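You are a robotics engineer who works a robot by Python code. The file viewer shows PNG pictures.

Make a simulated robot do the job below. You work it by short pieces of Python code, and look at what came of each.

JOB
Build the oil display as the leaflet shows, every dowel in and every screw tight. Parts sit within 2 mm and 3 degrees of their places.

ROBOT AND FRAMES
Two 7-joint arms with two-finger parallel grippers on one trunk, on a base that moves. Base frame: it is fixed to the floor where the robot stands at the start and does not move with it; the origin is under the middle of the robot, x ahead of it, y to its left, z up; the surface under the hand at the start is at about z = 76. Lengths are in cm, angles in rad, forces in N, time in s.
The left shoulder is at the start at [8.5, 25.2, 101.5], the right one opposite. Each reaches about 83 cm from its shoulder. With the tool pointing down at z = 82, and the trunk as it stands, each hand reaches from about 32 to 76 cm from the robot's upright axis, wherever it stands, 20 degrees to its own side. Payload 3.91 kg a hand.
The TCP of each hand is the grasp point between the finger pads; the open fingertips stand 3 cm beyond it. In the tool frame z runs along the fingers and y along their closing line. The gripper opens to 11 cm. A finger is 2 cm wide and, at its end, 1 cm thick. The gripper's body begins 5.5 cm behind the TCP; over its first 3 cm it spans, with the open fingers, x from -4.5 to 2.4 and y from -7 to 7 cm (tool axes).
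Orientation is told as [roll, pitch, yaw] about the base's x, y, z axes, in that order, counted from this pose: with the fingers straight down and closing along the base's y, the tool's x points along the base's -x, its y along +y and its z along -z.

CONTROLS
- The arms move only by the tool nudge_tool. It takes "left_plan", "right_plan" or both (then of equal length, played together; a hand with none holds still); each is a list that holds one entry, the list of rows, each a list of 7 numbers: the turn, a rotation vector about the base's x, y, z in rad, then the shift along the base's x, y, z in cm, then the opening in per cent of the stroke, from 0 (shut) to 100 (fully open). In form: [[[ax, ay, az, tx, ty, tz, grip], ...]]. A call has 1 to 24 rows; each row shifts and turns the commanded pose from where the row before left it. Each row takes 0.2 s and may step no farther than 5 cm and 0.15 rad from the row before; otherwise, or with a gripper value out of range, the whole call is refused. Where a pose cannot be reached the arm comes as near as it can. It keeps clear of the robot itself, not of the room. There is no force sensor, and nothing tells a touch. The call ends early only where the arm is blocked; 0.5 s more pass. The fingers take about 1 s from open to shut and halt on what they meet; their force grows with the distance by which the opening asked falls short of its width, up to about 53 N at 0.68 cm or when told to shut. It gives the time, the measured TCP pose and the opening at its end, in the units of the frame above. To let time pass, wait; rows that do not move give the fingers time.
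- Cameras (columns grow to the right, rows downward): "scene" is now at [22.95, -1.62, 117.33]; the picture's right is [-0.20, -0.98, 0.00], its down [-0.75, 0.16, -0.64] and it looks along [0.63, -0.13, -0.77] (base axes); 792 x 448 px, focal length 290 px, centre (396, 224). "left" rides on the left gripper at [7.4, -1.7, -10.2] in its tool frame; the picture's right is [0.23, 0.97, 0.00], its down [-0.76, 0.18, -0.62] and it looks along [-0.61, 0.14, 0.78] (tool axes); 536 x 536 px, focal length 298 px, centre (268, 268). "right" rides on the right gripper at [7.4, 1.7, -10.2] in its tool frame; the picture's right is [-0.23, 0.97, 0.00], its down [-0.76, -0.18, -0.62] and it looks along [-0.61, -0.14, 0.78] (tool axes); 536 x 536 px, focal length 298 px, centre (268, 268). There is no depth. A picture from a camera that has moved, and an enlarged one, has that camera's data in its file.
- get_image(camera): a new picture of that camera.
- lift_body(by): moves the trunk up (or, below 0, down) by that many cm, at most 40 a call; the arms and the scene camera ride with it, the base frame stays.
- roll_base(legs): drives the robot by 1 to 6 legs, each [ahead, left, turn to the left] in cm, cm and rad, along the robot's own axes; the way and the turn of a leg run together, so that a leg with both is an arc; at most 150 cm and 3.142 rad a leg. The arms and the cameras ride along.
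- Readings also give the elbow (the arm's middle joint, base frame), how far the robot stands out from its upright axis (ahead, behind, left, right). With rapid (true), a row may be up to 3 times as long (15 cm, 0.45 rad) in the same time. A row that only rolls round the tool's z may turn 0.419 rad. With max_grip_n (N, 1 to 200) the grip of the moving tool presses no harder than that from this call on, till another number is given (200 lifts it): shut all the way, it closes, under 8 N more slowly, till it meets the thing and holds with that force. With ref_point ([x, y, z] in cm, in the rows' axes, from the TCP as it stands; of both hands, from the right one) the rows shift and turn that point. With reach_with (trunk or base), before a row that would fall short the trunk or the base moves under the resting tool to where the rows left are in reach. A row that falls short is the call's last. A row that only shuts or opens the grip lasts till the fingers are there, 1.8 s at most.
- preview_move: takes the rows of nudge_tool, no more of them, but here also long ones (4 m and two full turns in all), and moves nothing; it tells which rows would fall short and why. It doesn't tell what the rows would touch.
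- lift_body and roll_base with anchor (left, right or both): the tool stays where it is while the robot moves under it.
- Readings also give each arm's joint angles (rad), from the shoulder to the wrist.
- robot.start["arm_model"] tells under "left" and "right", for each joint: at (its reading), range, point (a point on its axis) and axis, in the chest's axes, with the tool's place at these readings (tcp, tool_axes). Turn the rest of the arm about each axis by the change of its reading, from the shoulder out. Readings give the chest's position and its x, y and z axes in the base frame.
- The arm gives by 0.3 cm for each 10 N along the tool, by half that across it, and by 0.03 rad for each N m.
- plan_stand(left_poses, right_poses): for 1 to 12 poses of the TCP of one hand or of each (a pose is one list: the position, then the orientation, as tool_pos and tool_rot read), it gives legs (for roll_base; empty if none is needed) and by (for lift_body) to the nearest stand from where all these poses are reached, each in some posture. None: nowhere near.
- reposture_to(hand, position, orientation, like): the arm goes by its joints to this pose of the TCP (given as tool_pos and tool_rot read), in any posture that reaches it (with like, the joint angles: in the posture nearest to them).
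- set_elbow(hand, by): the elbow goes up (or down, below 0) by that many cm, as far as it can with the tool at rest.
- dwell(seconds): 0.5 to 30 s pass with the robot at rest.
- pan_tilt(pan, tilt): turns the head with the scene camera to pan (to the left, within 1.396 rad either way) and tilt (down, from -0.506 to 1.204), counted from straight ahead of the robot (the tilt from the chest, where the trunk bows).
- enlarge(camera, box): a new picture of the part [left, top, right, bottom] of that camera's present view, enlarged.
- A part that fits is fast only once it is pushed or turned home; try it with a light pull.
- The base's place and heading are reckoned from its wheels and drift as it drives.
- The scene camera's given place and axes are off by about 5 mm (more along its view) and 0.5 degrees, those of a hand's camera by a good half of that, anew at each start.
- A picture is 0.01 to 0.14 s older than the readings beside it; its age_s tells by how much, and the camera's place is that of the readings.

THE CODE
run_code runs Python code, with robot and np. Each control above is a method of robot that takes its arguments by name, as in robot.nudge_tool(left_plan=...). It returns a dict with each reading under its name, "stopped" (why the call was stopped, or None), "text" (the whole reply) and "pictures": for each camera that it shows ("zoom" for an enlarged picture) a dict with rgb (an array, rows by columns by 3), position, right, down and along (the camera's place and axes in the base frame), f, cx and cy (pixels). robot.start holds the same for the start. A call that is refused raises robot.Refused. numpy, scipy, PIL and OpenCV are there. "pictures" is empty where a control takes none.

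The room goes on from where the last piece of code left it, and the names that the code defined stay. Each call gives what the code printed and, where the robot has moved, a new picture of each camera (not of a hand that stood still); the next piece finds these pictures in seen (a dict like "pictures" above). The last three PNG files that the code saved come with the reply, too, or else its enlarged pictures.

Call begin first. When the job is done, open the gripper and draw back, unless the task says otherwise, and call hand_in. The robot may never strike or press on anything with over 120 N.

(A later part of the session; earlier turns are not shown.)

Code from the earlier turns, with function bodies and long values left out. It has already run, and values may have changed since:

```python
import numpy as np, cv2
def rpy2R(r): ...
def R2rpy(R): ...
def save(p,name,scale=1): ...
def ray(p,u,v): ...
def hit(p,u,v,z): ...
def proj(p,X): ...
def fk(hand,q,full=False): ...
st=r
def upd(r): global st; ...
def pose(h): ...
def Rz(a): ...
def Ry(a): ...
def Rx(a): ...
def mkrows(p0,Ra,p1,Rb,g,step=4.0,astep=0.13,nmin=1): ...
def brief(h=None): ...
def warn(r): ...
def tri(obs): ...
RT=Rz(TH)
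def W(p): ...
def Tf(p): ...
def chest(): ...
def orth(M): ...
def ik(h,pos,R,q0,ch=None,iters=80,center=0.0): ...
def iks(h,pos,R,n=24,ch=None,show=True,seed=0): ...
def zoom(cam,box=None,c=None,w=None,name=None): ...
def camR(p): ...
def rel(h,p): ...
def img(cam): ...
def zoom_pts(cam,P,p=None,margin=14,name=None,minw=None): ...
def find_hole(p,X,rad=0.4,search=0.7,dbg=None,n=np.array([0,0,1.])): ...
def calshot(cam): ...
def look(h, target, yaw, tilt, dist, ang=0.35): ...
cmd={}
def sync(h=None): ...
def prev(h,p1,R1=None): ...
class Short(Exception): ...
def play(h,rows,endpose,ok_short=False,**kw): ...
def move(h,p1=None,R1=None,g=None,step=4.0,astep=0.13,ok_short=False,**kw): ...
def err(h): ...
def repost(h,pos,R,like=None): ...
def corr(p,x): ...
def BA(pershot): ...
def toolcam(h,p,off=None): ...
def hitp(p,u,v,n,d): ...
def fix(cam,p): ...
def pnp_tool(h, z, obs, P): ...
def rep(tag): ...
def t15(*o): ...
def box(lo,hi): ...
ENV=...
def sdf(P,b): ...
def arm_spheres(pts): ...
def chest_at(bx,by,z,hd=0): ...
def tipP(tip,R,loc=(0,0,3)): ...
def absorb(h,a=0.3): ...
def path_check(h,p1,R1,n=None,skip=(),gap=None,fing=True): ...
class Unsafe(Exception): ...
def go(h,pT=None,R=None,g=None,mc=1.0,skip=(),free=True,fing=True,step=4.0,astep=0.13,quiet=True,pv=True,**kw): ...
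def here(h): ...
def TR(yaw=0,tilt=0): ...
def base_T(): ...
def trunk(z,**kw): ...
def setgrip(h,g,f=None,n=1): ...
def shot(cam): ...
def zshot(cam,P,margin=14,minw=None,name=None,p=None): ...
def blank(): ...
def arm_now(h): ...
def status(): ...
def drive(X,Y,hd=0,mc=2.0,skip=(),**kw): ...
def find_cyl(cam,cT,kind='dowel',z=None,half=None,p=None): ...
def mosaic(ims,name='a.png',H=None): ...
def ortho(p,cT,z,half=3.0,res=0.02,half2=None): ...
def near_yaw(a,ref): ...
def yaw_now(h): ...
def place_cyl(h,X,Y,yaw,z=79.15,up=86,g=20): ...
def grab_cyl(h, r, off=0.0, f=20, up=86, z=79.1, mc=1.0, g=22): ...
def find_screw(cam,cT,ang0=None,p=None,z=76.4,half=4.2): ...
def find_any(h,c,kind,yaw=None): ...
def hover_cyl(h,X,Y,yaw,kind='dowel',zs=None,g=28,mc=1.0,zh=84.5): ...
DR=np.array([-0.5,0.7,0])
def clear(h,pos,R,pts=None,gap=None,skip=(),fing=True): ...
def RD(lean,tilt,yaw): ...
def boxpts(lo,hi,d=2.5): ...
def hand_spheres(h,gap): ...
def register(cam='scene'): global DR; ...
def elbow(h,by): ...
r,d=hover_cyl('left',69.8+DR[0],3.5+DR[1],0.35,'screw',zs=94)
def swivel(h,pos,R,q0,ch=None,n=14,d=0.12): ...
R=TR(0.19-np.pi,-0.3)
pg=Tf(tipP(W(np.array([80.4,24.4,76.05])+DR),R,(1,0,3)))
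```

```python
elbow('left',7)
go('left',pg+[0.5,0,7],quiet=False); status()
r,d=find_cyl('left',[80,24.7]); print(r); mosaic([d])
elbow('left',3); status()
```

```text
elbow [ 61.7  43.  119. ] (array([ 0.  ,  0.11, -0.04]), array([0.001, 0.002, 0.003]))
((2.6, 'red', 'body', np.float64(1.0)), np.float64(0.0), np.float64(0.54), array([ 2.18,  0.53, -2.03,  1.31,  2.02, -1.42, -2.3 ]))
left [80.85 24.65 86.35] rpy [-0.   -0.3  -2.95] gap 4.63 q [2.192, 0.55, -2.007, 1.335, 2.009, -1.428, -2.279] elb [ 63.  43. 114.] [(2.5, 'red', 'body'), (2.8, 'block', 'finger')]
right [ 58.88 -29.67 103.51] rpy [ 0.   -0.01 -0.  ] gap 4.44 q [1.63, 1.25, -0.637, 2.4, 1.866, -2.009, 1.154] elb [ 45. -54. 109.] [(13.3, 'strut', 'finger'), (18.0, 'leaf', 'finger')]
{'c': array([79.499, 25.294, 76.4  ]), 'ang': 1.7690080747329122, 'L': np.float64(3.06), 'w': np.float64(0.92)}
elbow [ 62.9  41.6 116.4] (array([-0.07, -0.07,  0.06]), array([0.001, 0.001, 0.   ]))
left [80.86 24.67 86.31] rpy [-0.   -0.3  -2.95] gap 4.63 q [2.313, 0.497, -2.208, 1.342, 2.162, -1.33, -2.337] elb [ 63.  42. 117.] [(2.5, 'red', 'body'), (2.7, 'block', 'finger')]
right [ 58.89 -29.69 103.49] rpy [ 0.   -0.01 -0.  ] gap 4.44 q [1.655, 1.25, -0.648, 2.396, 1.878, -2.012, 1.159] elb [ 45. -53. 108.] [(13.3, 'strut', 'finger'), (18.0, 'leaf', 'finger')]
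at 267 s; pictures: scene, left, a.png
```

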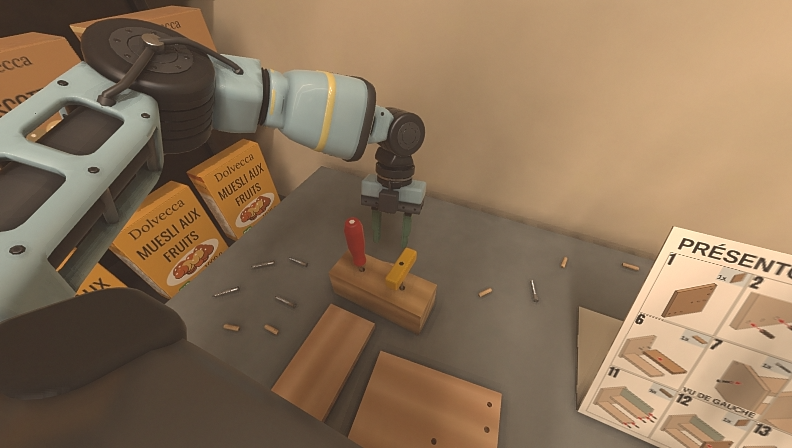

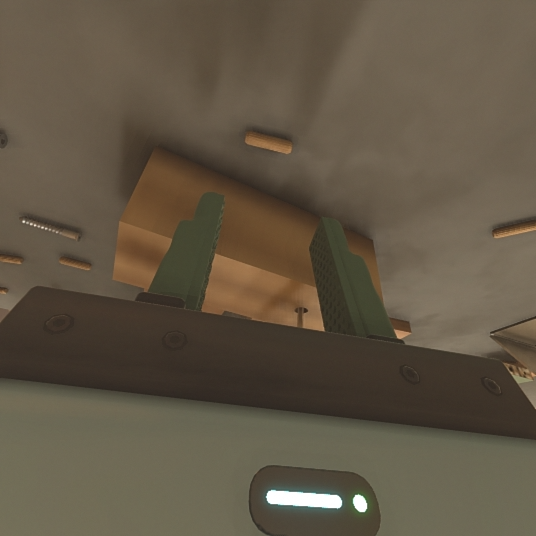

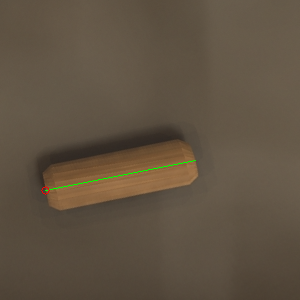

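```python
DR=np.array([-0.4,1.0,0]); yw=r['ang']-np.pi/2
R=TR(yw-np.pi,-0.3); pg=Tf(tipP(W([*(r['c'][:2]+0.42*np.array([np.cos(yw),np.sin(yw)])),76.05]),R,(1,0,3)))
go('left',pg+[0,0,3],R,quiet=False); status()
go('left',pg+[0,0,1],quiet=False,step=1); go('left',pg,step=0.5); status(); print(err('left'))
print(setgrip('left',0,f=12)); go('left',pg+[1,0,4],step=1.5); print(st['left_finger_gap'])
```

```text
((1.9, 'block', 'finger', np.float64(1.0)), np.float64(0.0), np.float64(0.33), array([ 2.25,  0.51, -2.23,  1.37,  2.13, -1.25, -2.33]))
left [79.83 25.46 82.35] rpy [-0.   -0.3  -2.95] gap 4.63 q [2.203, 0.532, -2.152, 1.351, 2.063, -1.297, -2.314] elb [ 63.  43. 114.] [(1.9, 'block', 'finger'), (2.1, 'red', 'body')]
right [ 58.89 -29.65 103.52] rpy [ 0.   -0.01 -0.  ] gap 4.44 q [1.648, 1.251, -0.649, 2.398, 1.873, -2.007, 1.155] elb [ 45. -54. 109.] [(12.9, 'strut', 'finger'), (17.5, 'leaf', 'finger')]
((1.7, 'red', 'fore', np.float64(1.0)), np.float64(0.0), np.float64(0.41), array([ 2.16,  0.52, -2.16,  1.33,  2.05, -1.26, -2.32]))
left [79.89 25.42 79.19] rpy [-0.   -0.3  -2.94] gap 4.63 q [2.135, 0.518, -2.147, 1.311, 2.035, -1.26, -2.321] elb [ 63.  42. 112.] [(1.0, 'red', 'fore'), (1.9, 'block', 'finger')]
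right [ 58.89 -29.66 103.51] rpy [ 0.   -0.01 -0.  ] gap 4.44 q [1.648, 1.251, -0.649, 2.398, 1.871, -2.007, 1.155] elb [ 45. -54. 109.] [(12.9, 'strut', 'finger'), (17.5, 'leaf', 'finger')]
(array([ 0.04,  0.04, -0.02]), array([0.001, 0.001, 0.003]))
2.91
2.91
at 273 s; pictures: scene, left
```

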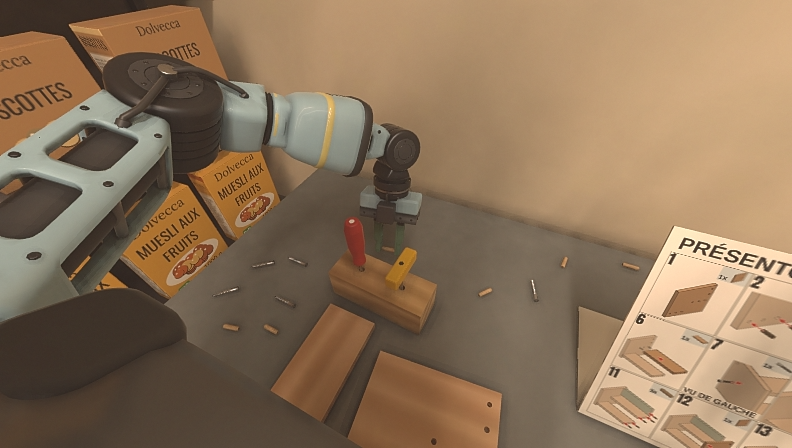

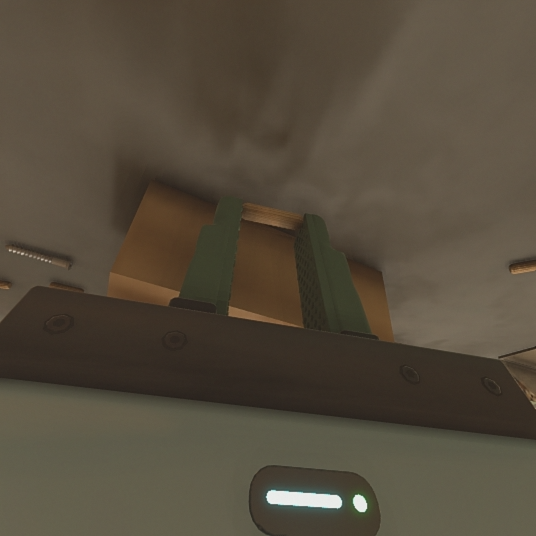

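```python
go('left',pg+[2,0,12]); go('left',[82,26,104],TR(-2.6,-0.1)); go('left',[72,34,104],TR(-1.0)); print(st['left_finger_gap'])
drive(11,0); register(); go('left',[52+DR[0],37.6+DR[1],98],TR(0)); 
go('left',[52+DR[0],37.6+DR[1],80.3]); go('left',[52+DR[0],37.6+DR[1],79.25],step=0.5); setgrip('left',31); setgrip('left',38); go('left',[52+DR[0],37.6+DR[1],88]); blank()
```

```text
2.91
base [11.032  0.48  -0.004]
DR [0.11 0.49 0.  ] 8 [0.02 0.02 0.  ]
at 287 s; pictures: scene, right, left, a.png
```

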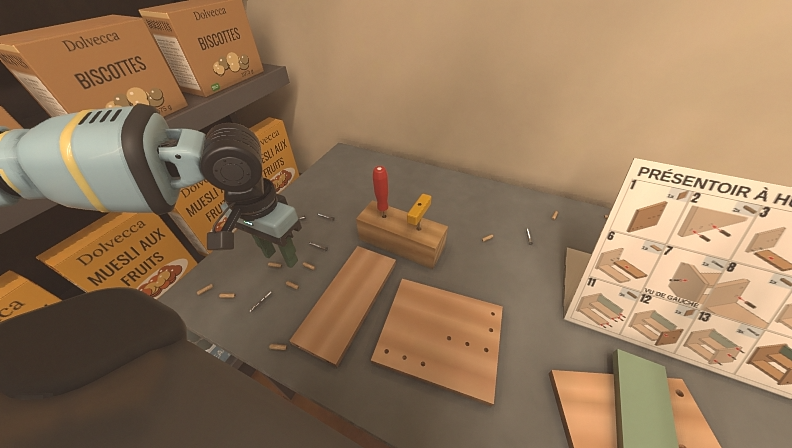

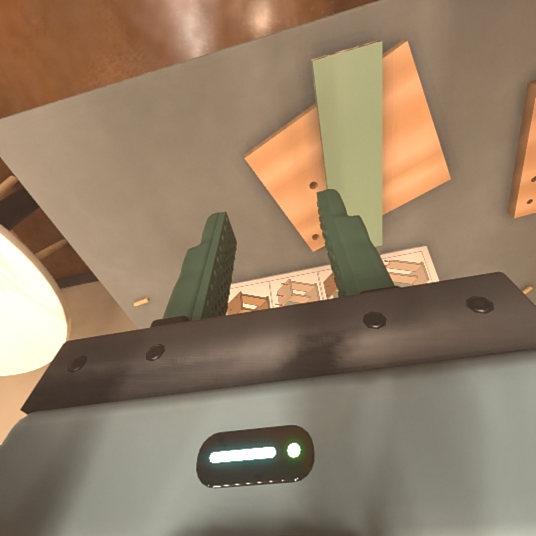

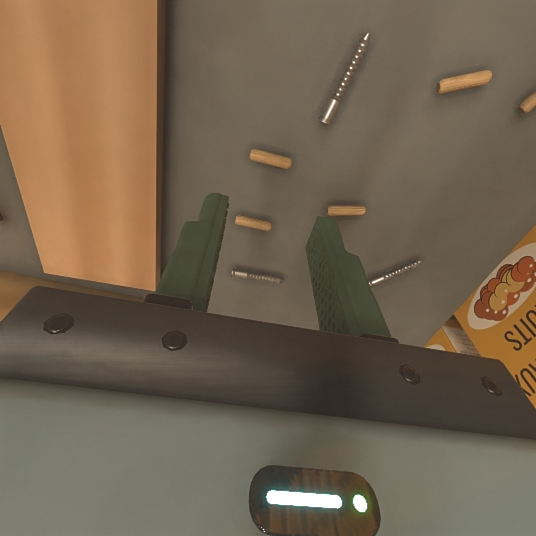

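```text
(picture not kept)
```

```python
go('left',[56,30,102],TR(-0.3),g=28); drive(24,-15); register()
r,d=find_cyl('scene',[81.5+DR[0],3.9+DR[1]]); print(r); yw=near_yaw(r['ang'],0)
r,d=hover_cyl('left',*r['c'][:2],yw,zs=100); status()
grab_cyl('left',r); go('left',[70,10,102],TR(0.5))
drive(9,0); go('left',[52,44,100],TR(1.57)); register()
place_cyl('left',49.3+DR[0],50+DR[1],1.57,up=88); mosaic([d])
```

```text
base [ 24.395 -15.64   -0.006]
DR [0.29 0.57 0.  ] 6 [0.02 0.02 0.  ]
{'c': array([81.745,  4.583, 76.4  ]), 'ang': 2.48466867641243, 'L': np.float64(3.15), 'w': np.float64(0.94)}
{'c': array([81.71,  4.4 , 76.4 ]), 'ang': np.float64(2.48), 'L': np.float64(3.19), 'w': np.float64(0.81), 'yaw': np.float64(-0.66)}
left [81.72  4.52 84.34] rpy [-0.   -0.   -0.66] gap 3.09 q [2.135, 0.581, -1.904, 1.484, 1.653, -1.276, 0.23] elb [ 61.  25. 112.] [(7.8, 'key', 'cam'), (8.4, 'block', 'finger')]
right [ 57.04 -47.93 103.44] rpy [ 0.   -0.01 -0.  ] gap 4.44 q [1.66, 1.251, -0.653, 2.396, 1.878, -2.011, 1.157] elb [ 43. -72. 108.] [(17.0, 'strut', 'finger'), (19.7, 'leaf', 'finger')]
gap 0.61 0.64
base [ 8.692 -0.552  0.005]
DR [0.1  0.64 0.  ] 8 [0.03 0.03 0.  ]
at 312 s; pictures: scene, right, left, a.png
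```

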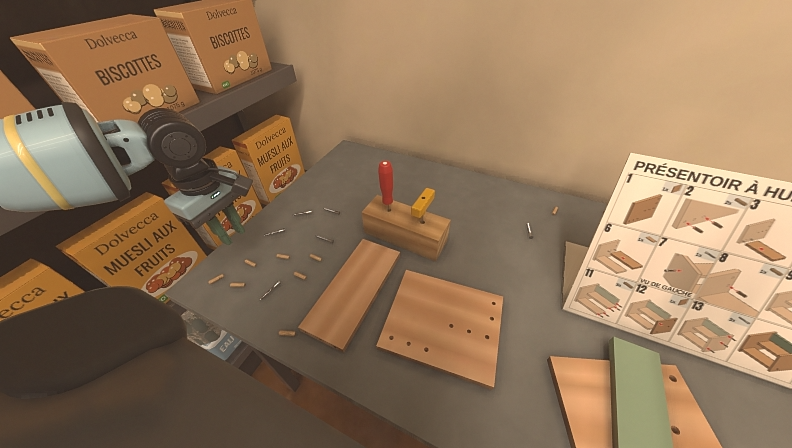

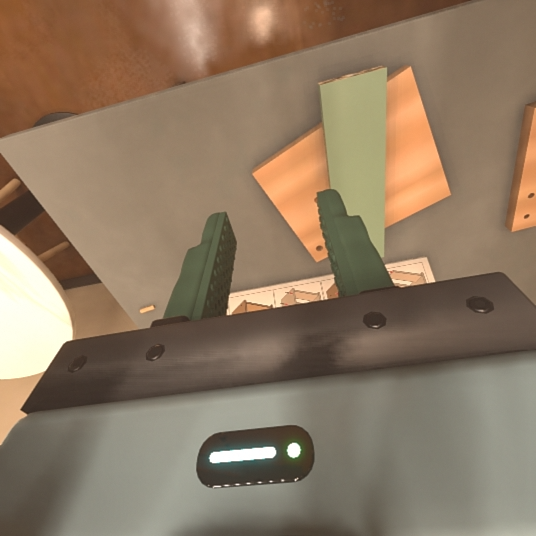

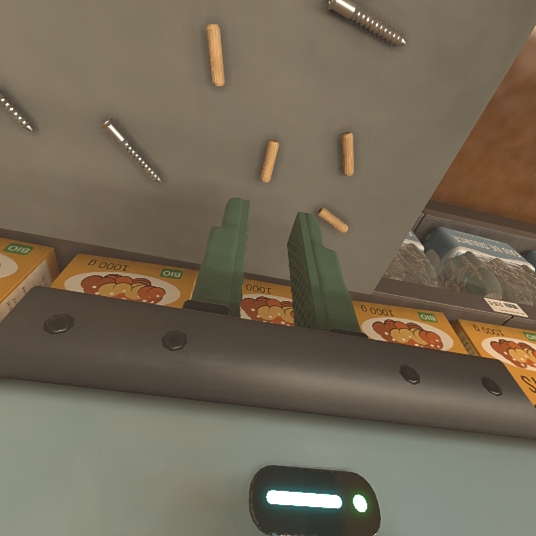

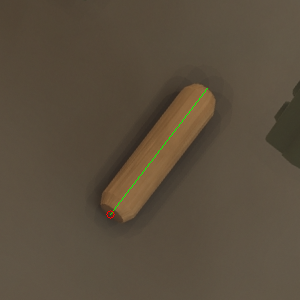

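```python
go('left',[56,30,102],TR(0.2),g=28); drive(26,-18); register()
go('left',[84,0,100],TR(0.15))
r,d=hover_cyl('left',86.3+DR[0],-4.8+DR[1],0.15,'screw',zs=92); status()
assert r['score']>0.22
grab_cyl('left',r,off=0.0); yw=r['ang']-r['yaw']; go('left',[84,0,94]); go('left',[70,10,102],TR(0.5))
drive(11,0); go('left',[62,40,100],TR(1.57-yw)); register()
place_cyl('left',67+DR[0],40+DR[1],1.57-yw,up=88); mosaic([d])
```

```text
base [ 26.462 -18.232   0.008]
DR [0.14 0.53 0.  ] 5 [0.02 0.03 0.  ]
{'c': array([86.56, -4.17, 76.4 ]), 'ang': np.float64(0.3), 'score': np.float64(0.39), 'yaw': np.float64(0.3)}
left [86.5  -4.17 84.59] rpy [-0.   -0.    0.16] gap 3.13 q [2.091, 0.372, -1.874, 1.257, 1.688, -1.297, 1.014] elb [ 65.  16. 111.] [(3.1, 'leaf', 'cam'), (7.8, 'foot', 'finger')]
right [ 59.18 -50.47 103.6 ] rpy [ 0.   -0.01  0.  ] gap 4.44 q [1.639, 1.255, -0.654, 2.4, 1.864, -2.0, 1.15] elb [ 45. -75. 109.] [(17.0, 'strut', 'finger'), (17.8, 'leaf', 'finger')]
gap 0.56 0.58
base [11.29   0.52   0.001]
DR [0.1  0.38 0.  ] 8 [0.03 0.04 0.  ]
at 339 s; pictures: scene, right, left, a.png
```

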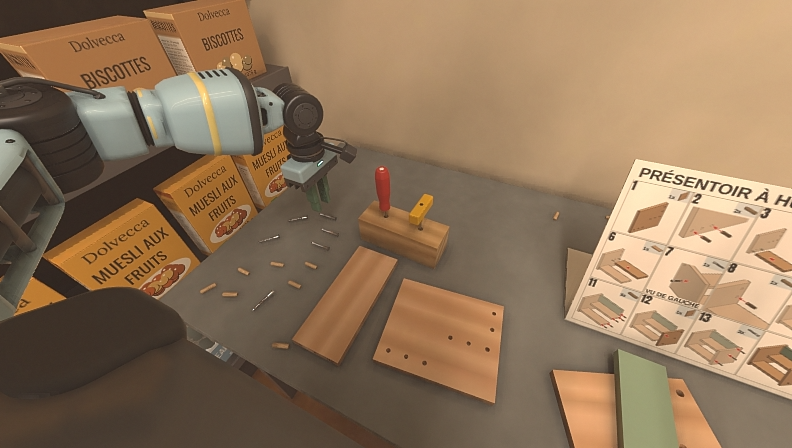

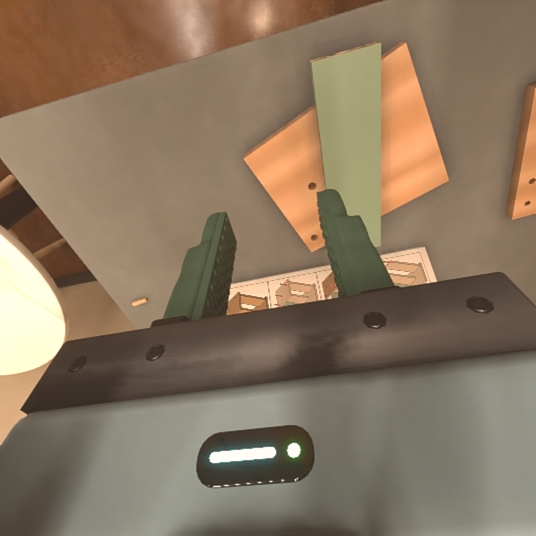

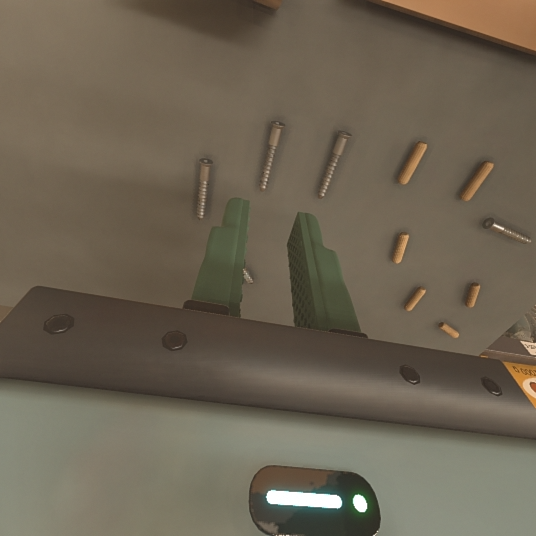

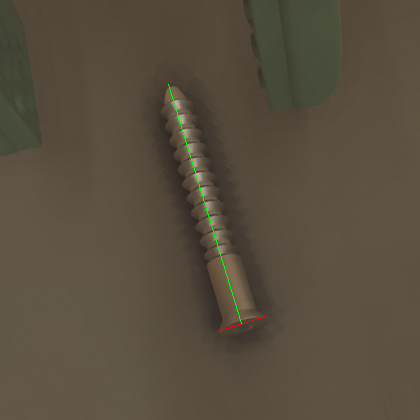

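```python
go('left',[62,36,104],TR(0.6),g=28); go('left',[58,26,106],TR(0.1)); trunk(107); drive(28,-22); register()
upd(robot.pan_tilt(pan=0.2,tilt=0.7))
go('left',[92,0,98],TR(0.0),quiet=False); go('left',[95,-3,90],quiet=False)
r,d=find_cyl('left',[96.4+DR[0],-9.8+DR[1]]); print(r); mosaic([d]); status()
yw=near_yaw(r['ang'],0); print(path_check('left',W([*r['c'][:2],84.5]),TR(yw)))
```

```text
chest 107.5
base [ 27.519 -22.09    0.001]
DR [-0.09  0.35  0.  ] 5 [0.02 0.03 0.  ]
((6.8, 'red', 'elbow', np.float64(0.5)), np.float64(0.0), np.float64(0.11), array([ 2.14,  0.45, -1.2 ,  1.1 ,  1.4 , -1.9 ,  0.62]))
((5.8, 'wall', 'wrist', np.float64(1.0)), np.float64(0.0), np.float64(0.35), array([ 2.13,  0.35, -1.46,  0.93,  1.5 , -1.66,  0.58]))
{'c': array([96.18 , -9.315, 76.4  ]), 'ang': 2.9825126612189923, 'L': np.float64(3.17), 'w': np.float64(0.81)}
left [95.52 -3.   90.12] rpy [-0.  0.  0.] gap 3.13 q [2.135, 0.323, -1.457, 0.88, 1.501, -1.66, 0.559] elb [ 68.  11. 107.] [(5.3, 'wall', 'wrist'), (7.1, 'leaf', 'cam')]
right [ 60.43 -54.62  98.  ] rpy [ 0.   -0.01 -0.  ] gap 4.44 q [1.644, 1.26, -0.583, 2.429, 1.878, -2.011, 1.168] elb [ 47. -79. 103.] [(13.8, 'leaf', 'finger'), (17.3, 'strut', 'finger')]
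((2.8, 'leaf', 'fore', np.float64(1.0)), np.float64(0.0), np.float64(0.45), array([ 2.06,  0.14, -1.49,  0.72,  1.47, -1.56,  0.41]))
at 350 s; pictures: scene, right, left, a.png
```

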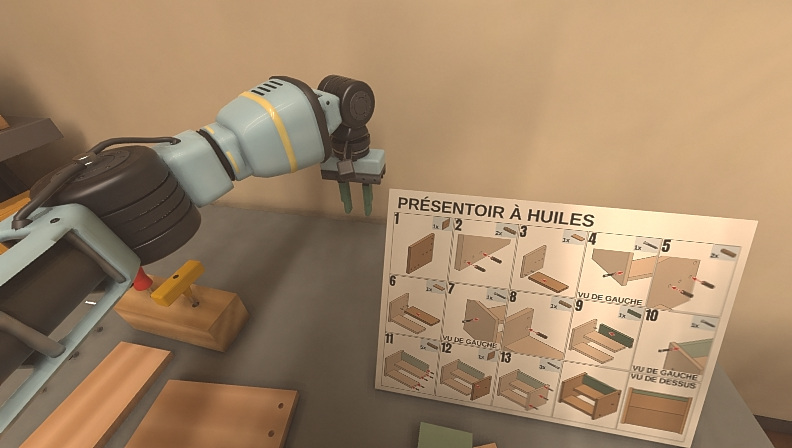

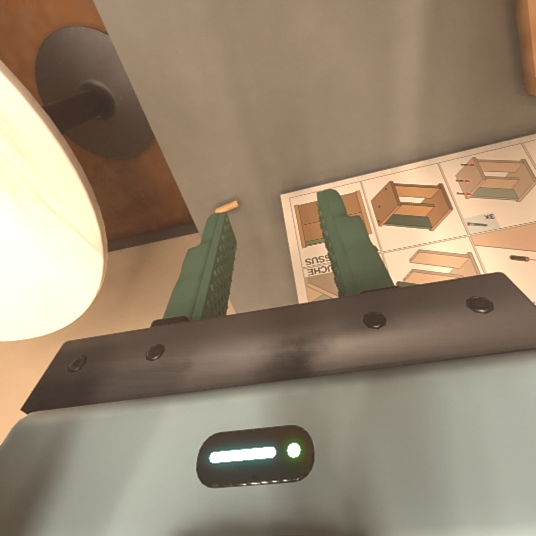

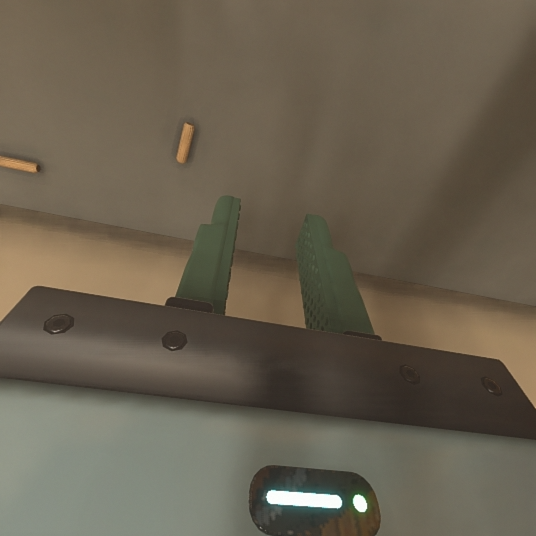

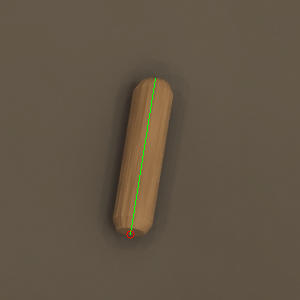

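```python
def settle(h,tol=0.16):
    e=err(h)[0]
    if np.abs(e).max()>tol:
        p,R=cmd[h]; cmd[h]=(p+0.8*W(e),R); move(h,p,R); print('settle',e,'->',err(h)[0])
def grab_cyl(h,r,off=0.0,f=20,up=86,z=79.1,mc=1.0,g=22):
    y=r['yaw']; c=r['c'][:2]+off*np.array([np.cos(y),np.sin(y)])
    go(h,[*c,80.2],TR(y),g=g,step=2,mc=mc); settle(h); go(h,[*c,z],step=0.6,mc=mc)
    g1=setgrip(h,0,f=f); go(h,[*c,up],step=2,mc=mc); print('gap',g1,st[h+'_finger_gap'])
    if not 0.35<st[h+'_finger_gap']<1.05: raise Unsafe('no hold')
print(err('left'))
go('left',[*r['c'][:2],84.5],TR(yw)); print(err('left')); status()
r,d=find_cyl('left',r['c']); r['yaw']=near_yaw(r['ang'],0); print(r)
grab_cyl('left',r,off=-0.3,up=83)
go('left',[92,-1,88]); go('left',[74,0,90],TR(0.3)); 
place_cyl('left',68.5+DR[0],2+DR[1],1.0,up=90); mosaic([d])
```

```text
(array([ 0.36, -0.  ,  0.08]), array([-0.002,  0.   ,  0.002]))
(array([-0.1 , -0.02, -0.01]), array([-0.   ,  0.002, -0.002]))
left [96.04 -9.35 84.49] rpy [-0.    0.   -0.16] gap 3.13 q [2.059, 0.143, -1.497, 0.714, 1.477, -1.559, 0.408] elb [ 69.   5. 104.] [(2.7, 'leaf', 'fore'), (4.7, 'wall', 'wrist')]
right [ 60.42 -54.58  98.  ] rpy [ 0.   -0.01 -0.  ] gap 4.44 q [1.639, 1.262, -0.585, 2.431, 1.873, -2.005, 1.166] elb [ 47. -79. 103.] [(13.8, 'leaf', 'finger'), (17.2, 'strut', 'finger')]
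{'c': array([96.182, -9.282, 76.4  ]), 'ang': 2.983885538955844, 'L': np.float64(3.21), 'w': np.float64(0.8), 'yaw': -0.15770711463394882}
gap 0.64 0.64
at 364 s; pictures: scene, left, a.png
```

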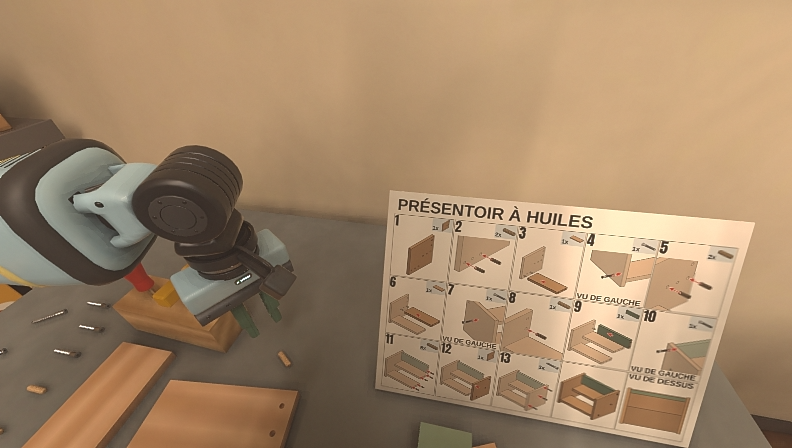

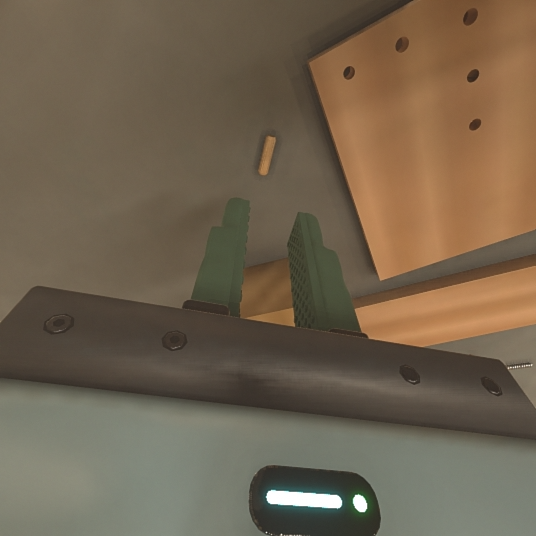

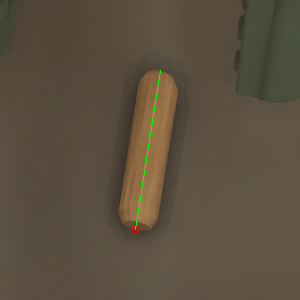

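```python
go('left',[84,0,92],TR(1.67,0.3),g=100,quiet=False); go('left',[93,-8,88],TR(1.67,0.8),quiet=False); status()
Lp=shot('left'); save(Lp['rgb'][:330][::-1,::-1].copy(),'a.png',2)
```

```text
((5.6, 'leaf', 'cam', np.float64(0.67)), np.float64(0.0), np.float64(0.51), array([ 2.06,  0.82, -1.36,  1.63,  1.72, -1.49,  2.47]))
((2.8, 'key', 'elbow', np.float64(1.0)), np.float64(0.0), np.float64(0.8), array([ 1.85,  0.58, -1.22,  1.17,  1.95, -1.2 ,  2.1 ]))
left [93.06 -7.97 88.01] rpy [-0.01  0.8   1.66] gap 11.0 q [1.84, 0.578, -1.189, 1.175, 1.925, -1.211, 2.108] elb [64. 19. 99.] [(2.5, 'key', 'elbow'), (3.5, 'red', 'elbow')]
right [ 60.44 -54.61  97.99] rpy [ 0.   -0.01  0.  ] gap 4.44 q [1.637, 1.262, -0.585, 2.431, 1.871, -2.005, 1.164] elb [ 47. -79. 103.] [(13.8, 'leaf', 'finger'), (17.2, 'strut', 'finger')]
at 367 s; pictures: scene, left, a.png
```

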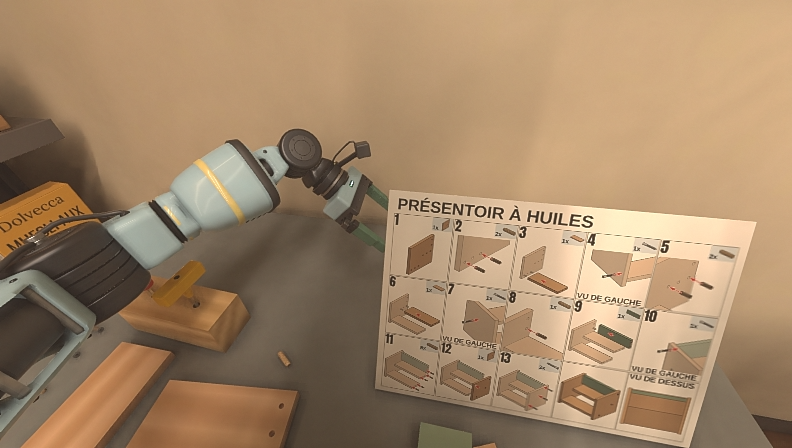

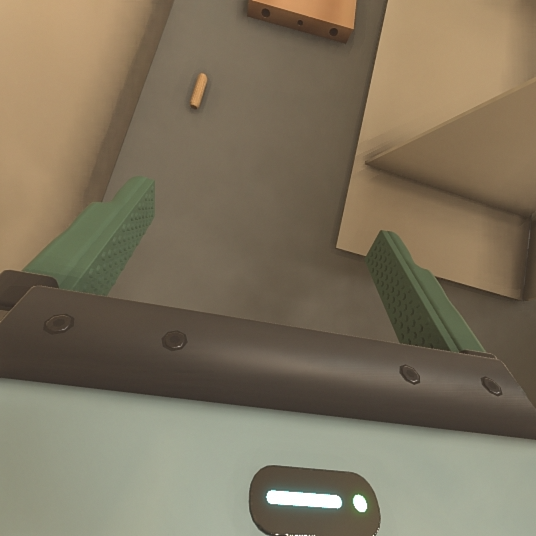

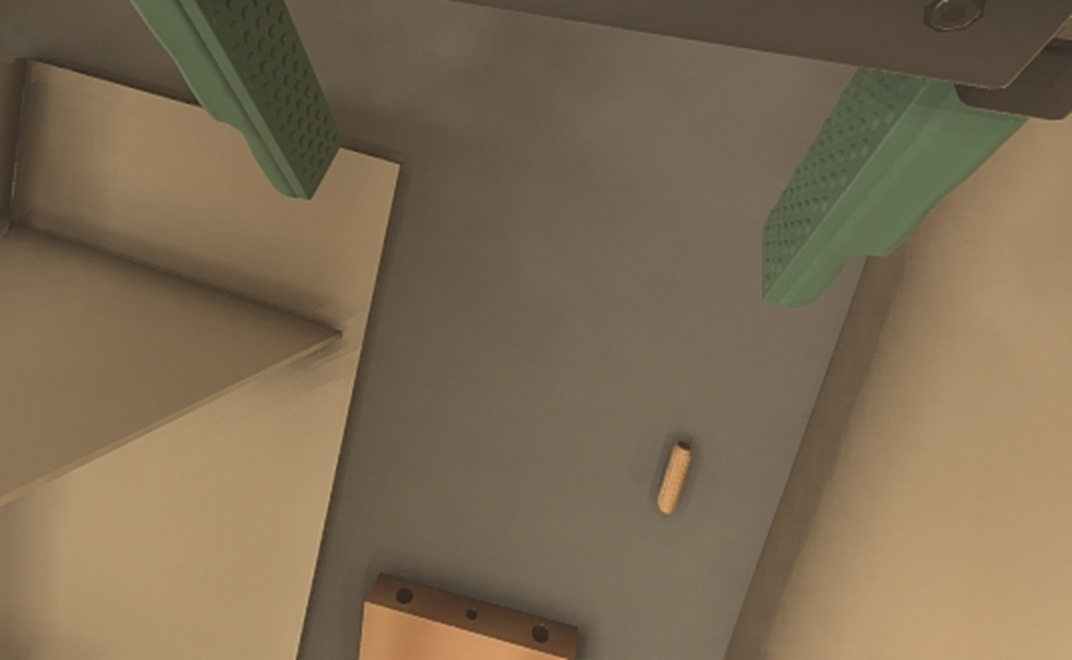

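```python
for n,uv,z_ in [('edge',(102,203),76),('edge',(174,0),76),('gus',(364,162),76.3),('gus0',(531,216),76.3),('foot',(336,247),76.3),('foot',(387,0),76.3),('footF',(523,298),76.3),('shb',(247,16),76),('shb',(345,43),76),('sht',(354,29),77.6)]: print(n,Tf(hit(Lp,*uv,z_)).round(2))
gy=Tf(hit(Lp,364,162,76.3))[1]; print('gus top',Tf(hitp(Lp,536,77,RT[:,1],gy)))
r,d=find_cyl('left',[100.7,-23]); print(r,DR); D10=r
ENV.pop('strut',None)
ga=np.arctan2(85-77,95-76)
ENV['gusset']=(np.array([78.2,gy-DR[1],84.3]),Ry(-ga),np.array([3,0.4,11]))
ENV['gusset2']=(np.array([78.2,-48.5,84.3]),Ry(-ga),np.array([3,0.4,11]))
q0=st['left_joint angles']
for yaw in(1.75,1.9,2.05):
  for t in(0.7,0.85,1.0):
    R=TR(yaw,t); p=tipP(W([*r['c'][:2],76.03]),R,(-1,0,3))
    for bx,by,z_ in((28,-22,106),(29,-27,106)):
        o=swivel('left',p,R,q0,chest_at(bx,by,z_),n=5)
        o=[(clear('left',p,R,pts,gap=2.2)[:3],q.round(2),round(m,2),Tf(pts[3]).round(0)) for q,e,m,pts in o if e<.1]
        print(yaw,t,by,max(o,key=lambda a:a[0][0][0]+a[0][1][0]*.1+min(a[2],.2)) if o else None)
mosaic([d])
```

```text
edge [105.45 -10.7   76.  ]
edge [105.71 -29.97  76.  ]
gus [ 85.56 -21.23  76.3 ]
gus0 [ 67.49 -21.76  76.3 ]
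foot [ 86.3  -12.81  76.3 ]
foot [ 87.   -38.61  76.3 ]
footF [ 67.19 -13.46  76.3 ]
shb [ 99.39 -31.22  76.  ]
shb [ 89.96 -32.5   76.  ]
sht [ 89.8  -32.46  77.6 ]
gus top [ 82.045 -21.234  88.454]
{'c': array([101.185, -22.3  ,  76.4  ]), 'ang': 1.594693273820843, 'L': np.float64(3.23), 'w': np.float64(0.81)} [-0.093  0.346  0.   ]
1.75 0.7 -22 None
1.75 0.7 -27 ([(-0.1, 'wall', 'body'), (3.3, 'leaf', 'fore'), (4.3, 'table', 'body')], array([ 1.87,  0.14, -1.26,  0.55,  1.84, -1.15,  1.98]), np.float64(0.52), array([70., -0., 97.]))
1.75 0.85 -22 None
1.75 0.85 -27 ([(0.2, 'wall', 'body'), (3.0, 'table', 'body'), (4.7, 'leaf', 'fore')], array([ 1.72,  0.12, -0.77,  0.59,  1.52, -1.23,  1.9 ]), np.float64(0.52), array([68.,  0., 93.]))
1.75 1.0 -22 None
1.75 1.0 -27 ([(0.4, 'wall', 'body'), (1.7, 'table', 'body'), (6.0, 'leaf', 'fore')], array([ 1.67,  0.13, -0.68,  0.57,  1.62, -1.21,  1.78]), np.float64(0.53), array([68.,  1., 92.]))
1.9 0.7 -22 ([(0.6, 'wall', 'body'), (3.3, 'leaf', 'fore'), (4.3, 'table', 'body')], array([ 1.84,  0.04, -1.13,  0.56,  1.6 , -1.06,  2.21]), np.float64(0.44), array([68.,  2., 96.]))
1.9 0.7 -27 ([(0.6, 'wall', 'body'), (3.9, 'leaf', 'fore'), (4.3, 'table', 'body')], array([ 1.82,  0.23, -1.22,  0.79,  1.68, -1.04,  2.26]), np.float64(0.63), array([69.,  3., 96.]))
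1.9 0.85 -22 ([(1.0, 'wall', 'body'), (3.0, 'table', 'body'), (5.2, 'leaf', 'fore')], array([ 1.69,  0.07, -0.82,  0.67,  1.43, -1.07,  2.14]), np.float64(0.47), array([67.,  3., 92.]))
1.9 0.85 -27 ([(1.0, 'wall', 'body'), (3.0, 'table', 'body'), (5.3, 'block', 'elbow')], array([ 1.64,  0.21, -0.82,  0.85,  1.46, -1.11,  2.17]), np.float64(0.61), array([67.,  3., 91.]))
1.9 1.0 -22 ([(1.3, 'wall', 'body'), (1.7, 'table', 'body'), (4.1, 'block', 'elbow')], array([ 1.62,  0.09, -0.73,  0.72,  1.52, -1.01,  2.03]), np.float64(0.49), array([66.,  4., 90.]))
1.9 1.0 -27 ([(1.3, 'wall', 'body'), (1.7, 'table', 'body'), (3.7, 'block', 'elbow')], array([ 1.56,  0.23, -0.73,  0.87,  1.55, -1.05,  2.05]), np.float64(0.63), array([66.,  4., 89.]))
2.05 0.7 -22 ([(1.3, 'wall', 'body'), (3.3, 'leaf', 'fore'), (4.3, 'table', 'body')], array([ 1.81,  0.12, -1.2 ,  0.77,  1.5 , -0.96,  2.52]), np.float64(0.49), array([68.,  5., 95.]))
2.05 0.7 -27 ([(1.3, 'wall', 'body'), (3.5, 'leaf', 'fore'), (4.3, 'table', 'body')], array([ 1.82,  0.29, -1.28,  0.95,  1.58, -0.94,  2.54]), np.float64(0.46), array([68.,  5., 95.]))
2.05 0.85 -22 ([(1.9, 'wall', 'body'), (3.0, 'table', 'body'), (3.6, 'block', 'elbow')], array([ 1.64,  0.14, -0.9 ,  0.88,  1.33, -0.95,  2.44]), np.float64(0.54), array([66.,  6., 91.]))
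2.05 0.85 -27 ([(1.9, 'wall', 'body'), (3.0, 'table', 'body'), (3.2, 'block', 'elbow')], array([ 1.6 ,  0.28, -0.88,  1.02,  1.37, -0.99,  2.44]), np.float64(0.56), array([66.,  5., 90.]))
2.05 1.0 -22 ([(1.7, 'block', 'elbow'), (1.7, 'table', 'body'), (1.8, 'key', 'elbow')], array([ 1.62,  0.21, -0.98,  0.93,  1.55, -0.78,  2.33]), np.float64(0.62), array([66.,  8., 90.]))
2.05 1.0 -27 ([(1.7, 'table', 'body'), (2.1, 'key', 'elbow'), (2.4, 'wall', 'body')], array([ 1.85,  0.43, -1.56,  1.06,  2.18, -0.53,  2.18]), np.float64(0.68), array([67.,  9., 96.]))
at 367 s; pictures: a.png
```

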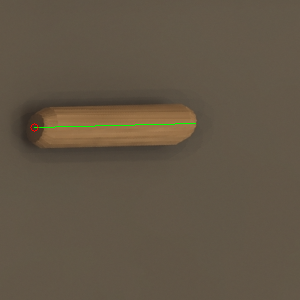

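```python
ENV['wall']=box([105.9,-200,0],[120,200,250])
go('left',[92,-10,90],TR(1.7,0.7),g=64)
drive(28.5,-27); register()
for t in(0.55,0.65,0.75):
    R=TR(1.7,t); p=tipP(W([98.8,-22.3,76.03]),R,(-1,0,3)); q,e,m,pts=ik('left',p,R,st['left_joint angles'])
    print(t,q.round(2),round(e,2),Tf(pts[3]).round(0),clear('left',p,R,pts,gap=7)[:3],prev('left',p,R))
R=TR(1.7,0.65); pg=Tf(tipP(W([98.3,-21,76.03]),R,(-1,0,3)))
go('left',pg+[0,1,5],R,quiet=False); status()
r,d=find_cyl('left',[101.1,-22.3]); print(r); mosaic([d])
```

```text
base [ 28.861 -27.239   0.002]
DR [-0.11  0.4   0.  ] 2 [0.   0.02 0.  ]
0.55 [ 1.9   0.12 -1.36  0.59  1.78 -1.19  2.04] 0.0 [69. -1. 99.] [(1.1, 'leaf', 'fore'), (1.5, 'wall', 'body'), (5.4, 'table', 'body')] every row is in reach
0.65 [ 1.86  0.17 -1.31  0.63  1.83 -1.16  1.99] 0.0 [68.  1. 98.] [(1.7, 'wall', 'body'), (2.6, 'leaf', 'fore'), (4.7, 'table', 'body')] every row is in reach
0.75 [ 1.82  0.2  -1.26  0.65  1.89 -1.13  1.93] 0.0 [68.  2. 97.] [(1.8, 'wall', 'body'), (3.9, 'table', 'body'), (4.0, 'leaf', 'fore')] every row is in reach
((2.2, 'wall', 'body', np.float64(1.0)), np.float64(0.0), np.float64(0.69), array([ 1.92,  0.28, -1.31,  0.81,  1.83, -1.21,  2.1 ]))
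left [ 98.18 -19.18  83.99] rpy [-0.    0.65  1.7 ] gap 6.99 q [1.911, 0.281, -1.292, 0.813, 1.815, -1.213, 2.098] elb [ 68.   5. 100.] [(2.2, 'wall', 'body'), (3.9, 'leaf', 'fore')]
right [ 61.35 -59.37  98.01] rpy [ 0.   -0.01  0.  ] gap 4.44 q [1.642, 1.26, -0.583, 2.429, 1.876, -2.011, 1.168] elb [ 48. -84. 103.] [(11.7, 'gusset2', 'finger'), (13.0, 'leaf', 'finger')]
{'c': array([101.026, -22.039,  76.4  ]), 'ang': 1.593479711495502, 'L': np.float64(3.1), 'w': np.float64(0.8)}
at 371 s; pictures: scene, right, left, a.png
```

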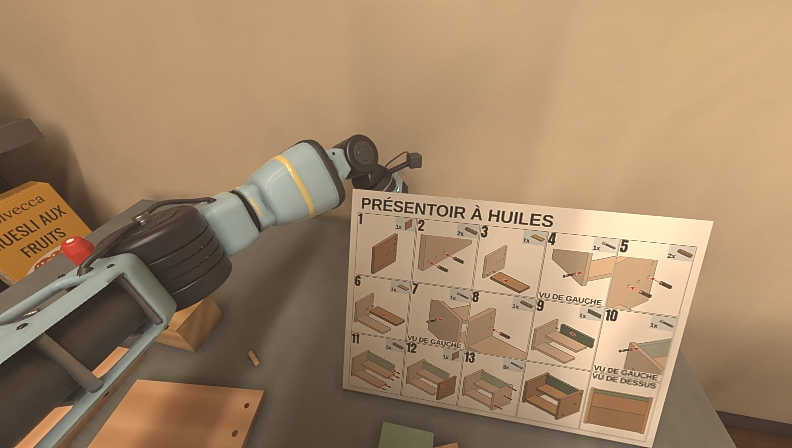

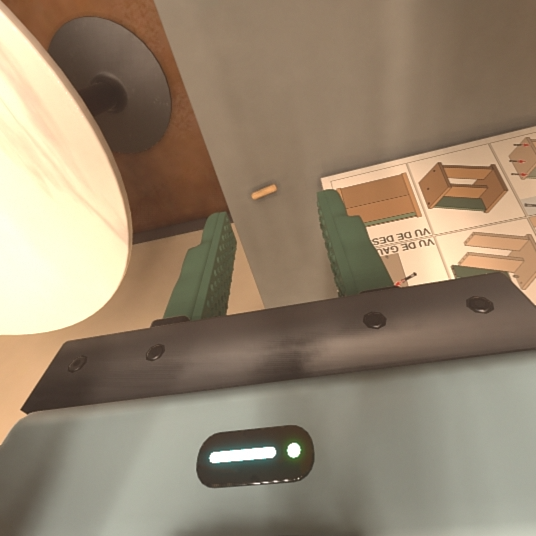

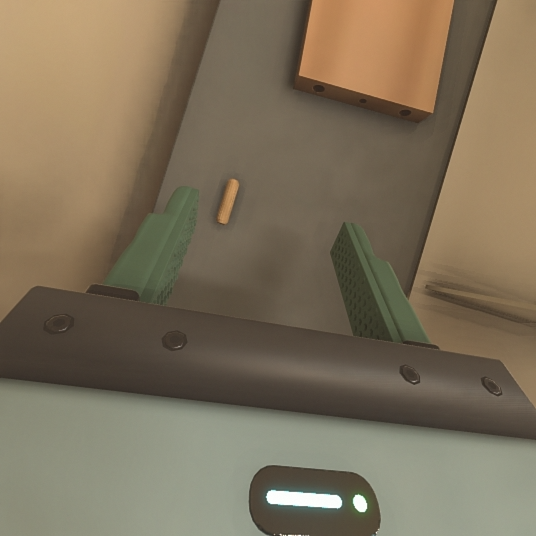

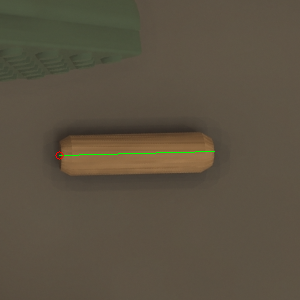

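```python
R=TR(1.66,0.65); pg=Tf(tipP(W([98.55,-22.2,76.06]),R,(-1,0,3)))
go('left',pg+[0,0,1.5],R,quiet=False); settle('left'); go('left',pg,step=0.6); print(err('left'))
go('left',pg+[-3,-0.1,0],step=0.3); status()
r,d=find_cyl('left',[98.7,-22.1]); print(r); mosaic([d])
```

```text
((1.8, 'wall', 'body', np.float64(1.0)), np.float64(0.0), np.float64(0.57), array([ 1.88,  0.17, -1.29,  0.64,  1.82, -1.21,  1.97]))
(array([0.03, 0.02, 0.02]), array([-0.001,  0.002,  0.   ]))
left [ 95.52 -21.17  79.05] rpy [0.   0.65 1.66] gap 6.99 q [1.826, 0.3, -1.332, 0.925, 1.798, -1.126, 2.114] elb [68.  5. 97.] [(3.2, 'leaf', 'fore'), (4.7, 'foot', 'finger')]
right [ 61.37 -59.39  97.99] rpy [ 0.   -0.01  0.  ] gap 4.44 q [1.642, 1.26, -0.581, 2.429, 1.876, -2.009, 1.168] elb [ 48. -84. 103.] [(11.7, 'gusset2', 'finger'), (13.0, 'leaf', 'finger')]
{'c': array([ 98.809, -22.399,  76.4  ]), 'ang': 1.6790953669813664, 'L': np.float64(3.1), 'w': np.float64(0.72)}
at 375 s; pictures: scene, left, a.png
```

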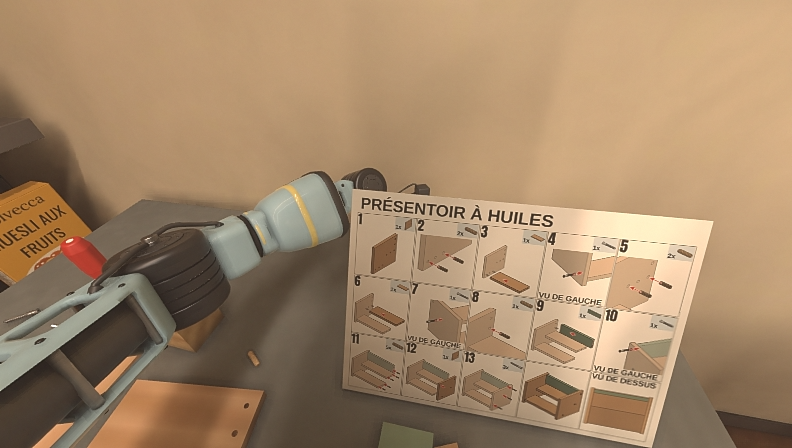

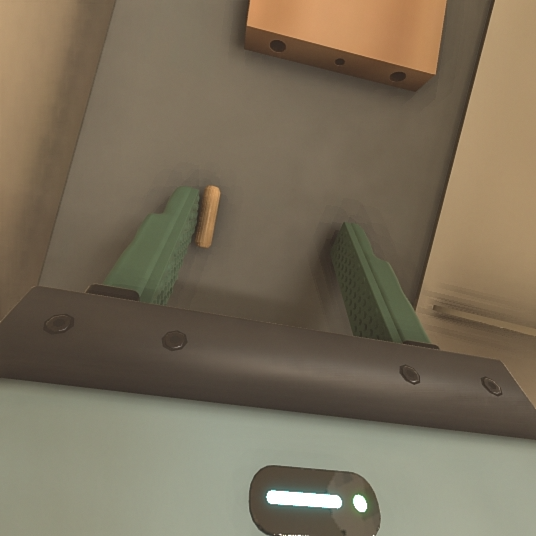

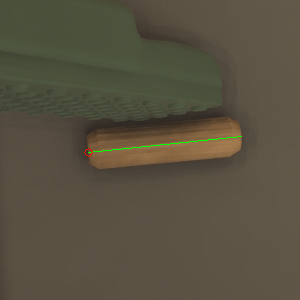

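```python
R=TR(1.68,0.62); pg=Tf(tipP(W([98.75,-22.3,76.04]),R,(-1,0,3)))
go('left',pg+[-2.2,0,2]); go('left',pg+[0,0,2],R,g=22,step=0.8); settle('left'); go('left',pg,step=0.6); print(err('left'))
print(setgrip('left',0,f=15)); go('left',pg+[0,0.5,2],step=0.7); print(st['left_finger_gap']); status()
z=zshot('left',cmd['left'][0]+cmd['left'][1]@[-.5,0,2.7],minw=100,name='a.png')
```

```text
(array([-0.05, -0.03, -0.02]), array([0.001, 0.001, 0.001]))
0.68
0.68
left [ 98.52 -20.66  81.05] rpy [0.   0.62 1.68] gap 0.68 q [1.887, 0.183, -1.288, 0.667, 1.787, -1.215, 2.023] elb [69.  1. 99.] [(1.7, 'wall', 'body'), (2.4, 'leaf', 'fore')]
right [ 61.37 -59.4   97.98] rpy [ 0.   -0.01  0.  ] gap 4.44 q [1.642, 1.26, -0.581, 2.429, 1.876, -2.009, 1.168] elb [ 48. -84. 103.] [(11.7, 'gusset2', 'finger'), (13.0, 'leaf', 'finger')]
at 381 s; pictures: scene, left, a.png
```

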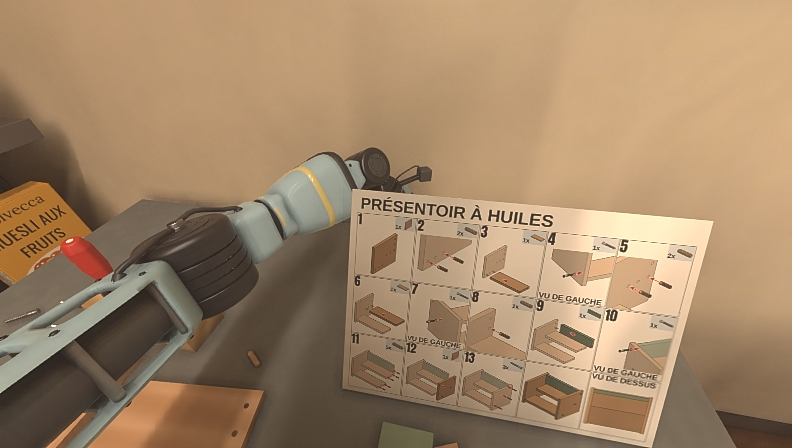

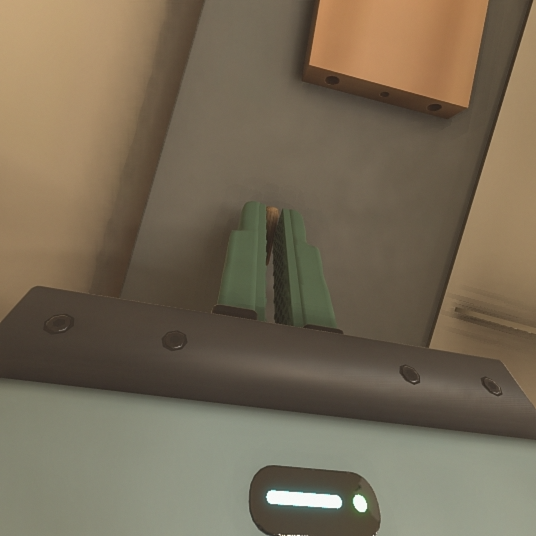

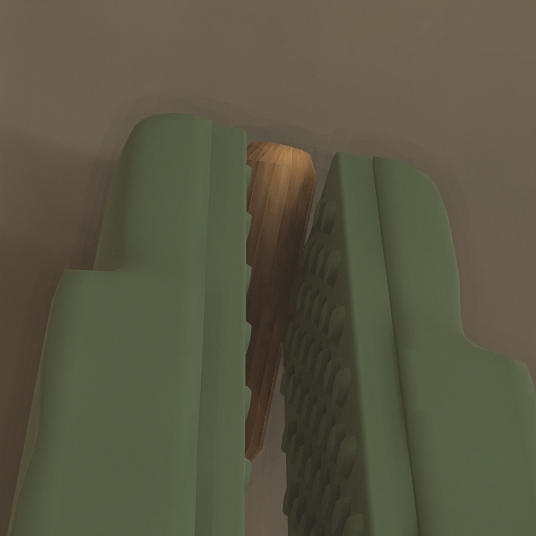

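```python
go('left',[95,-10,85],quiet=False); go('left',[88,-3,88],TR(1.2,0.62),quiet=False)
R=TR(0.6,0.62); pg=Tf(tipP(W([72,-3.5,76.08]),R,(-1,0,3)))
go('left',pg+[0,0,5],R,quiet=False); go('left',pg+[0,0,1.1]); settle('left'); go('left',pg,step=0.5); setgrip('left',9); setgrip('left',20); go('left',pg+[0,0,8]); status()
```

```text
((2.4, 'wall', 'body', np.float64(0.2)), np.float64(0.0), np.float64(0.72), array([ 1.88,  0.55, -1.26,  1.08,  1.82, -1.28,  2.11]))
((3.3, 'key', 'elbow', np.float64(0.25)), np.float64(0.0), np.float64(0.39), array([ 1.92,  0.71, -1.25,  1.18,  1.97, -1.62,  1.68]))
((3.4, 'key', 'fore', np.float64(1.0)), np.float64(0.0), np.float64(0.3), array([ 1.79,  0.91, -1.3 ,  1.72,  1.98, -1.71,  1.43]))
Traceback (most recent call last):
  File "code75", line 4, in <module>
    go('left',pg+[0,0,5],R,quiet=False); go('left',pg+[0,0,1.1]); settle('left'); go('left',pg,step=0.5); setgrip('left',9); setgrip('left',20); go('left',pg+[0,0,8]); status()
                                                                                  ~~^^^^^^^^^^^^^^^^^^^^
  File "code36", line 20, in go
    if w[0][0]<mc: raise Unsafe(str(w))
                   ^^^^^^^^^^^^^^^^^^^^
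Unsafe: ((0.5, 'key', 'fore', np.float64(1.0)), np.float64(0.0), np.float64(0.37), array([ 1.72,  0.89, -1.34,  1.67,  1.91, -1.64,  1.36]))
at 386 s; pictures: scene, left
```

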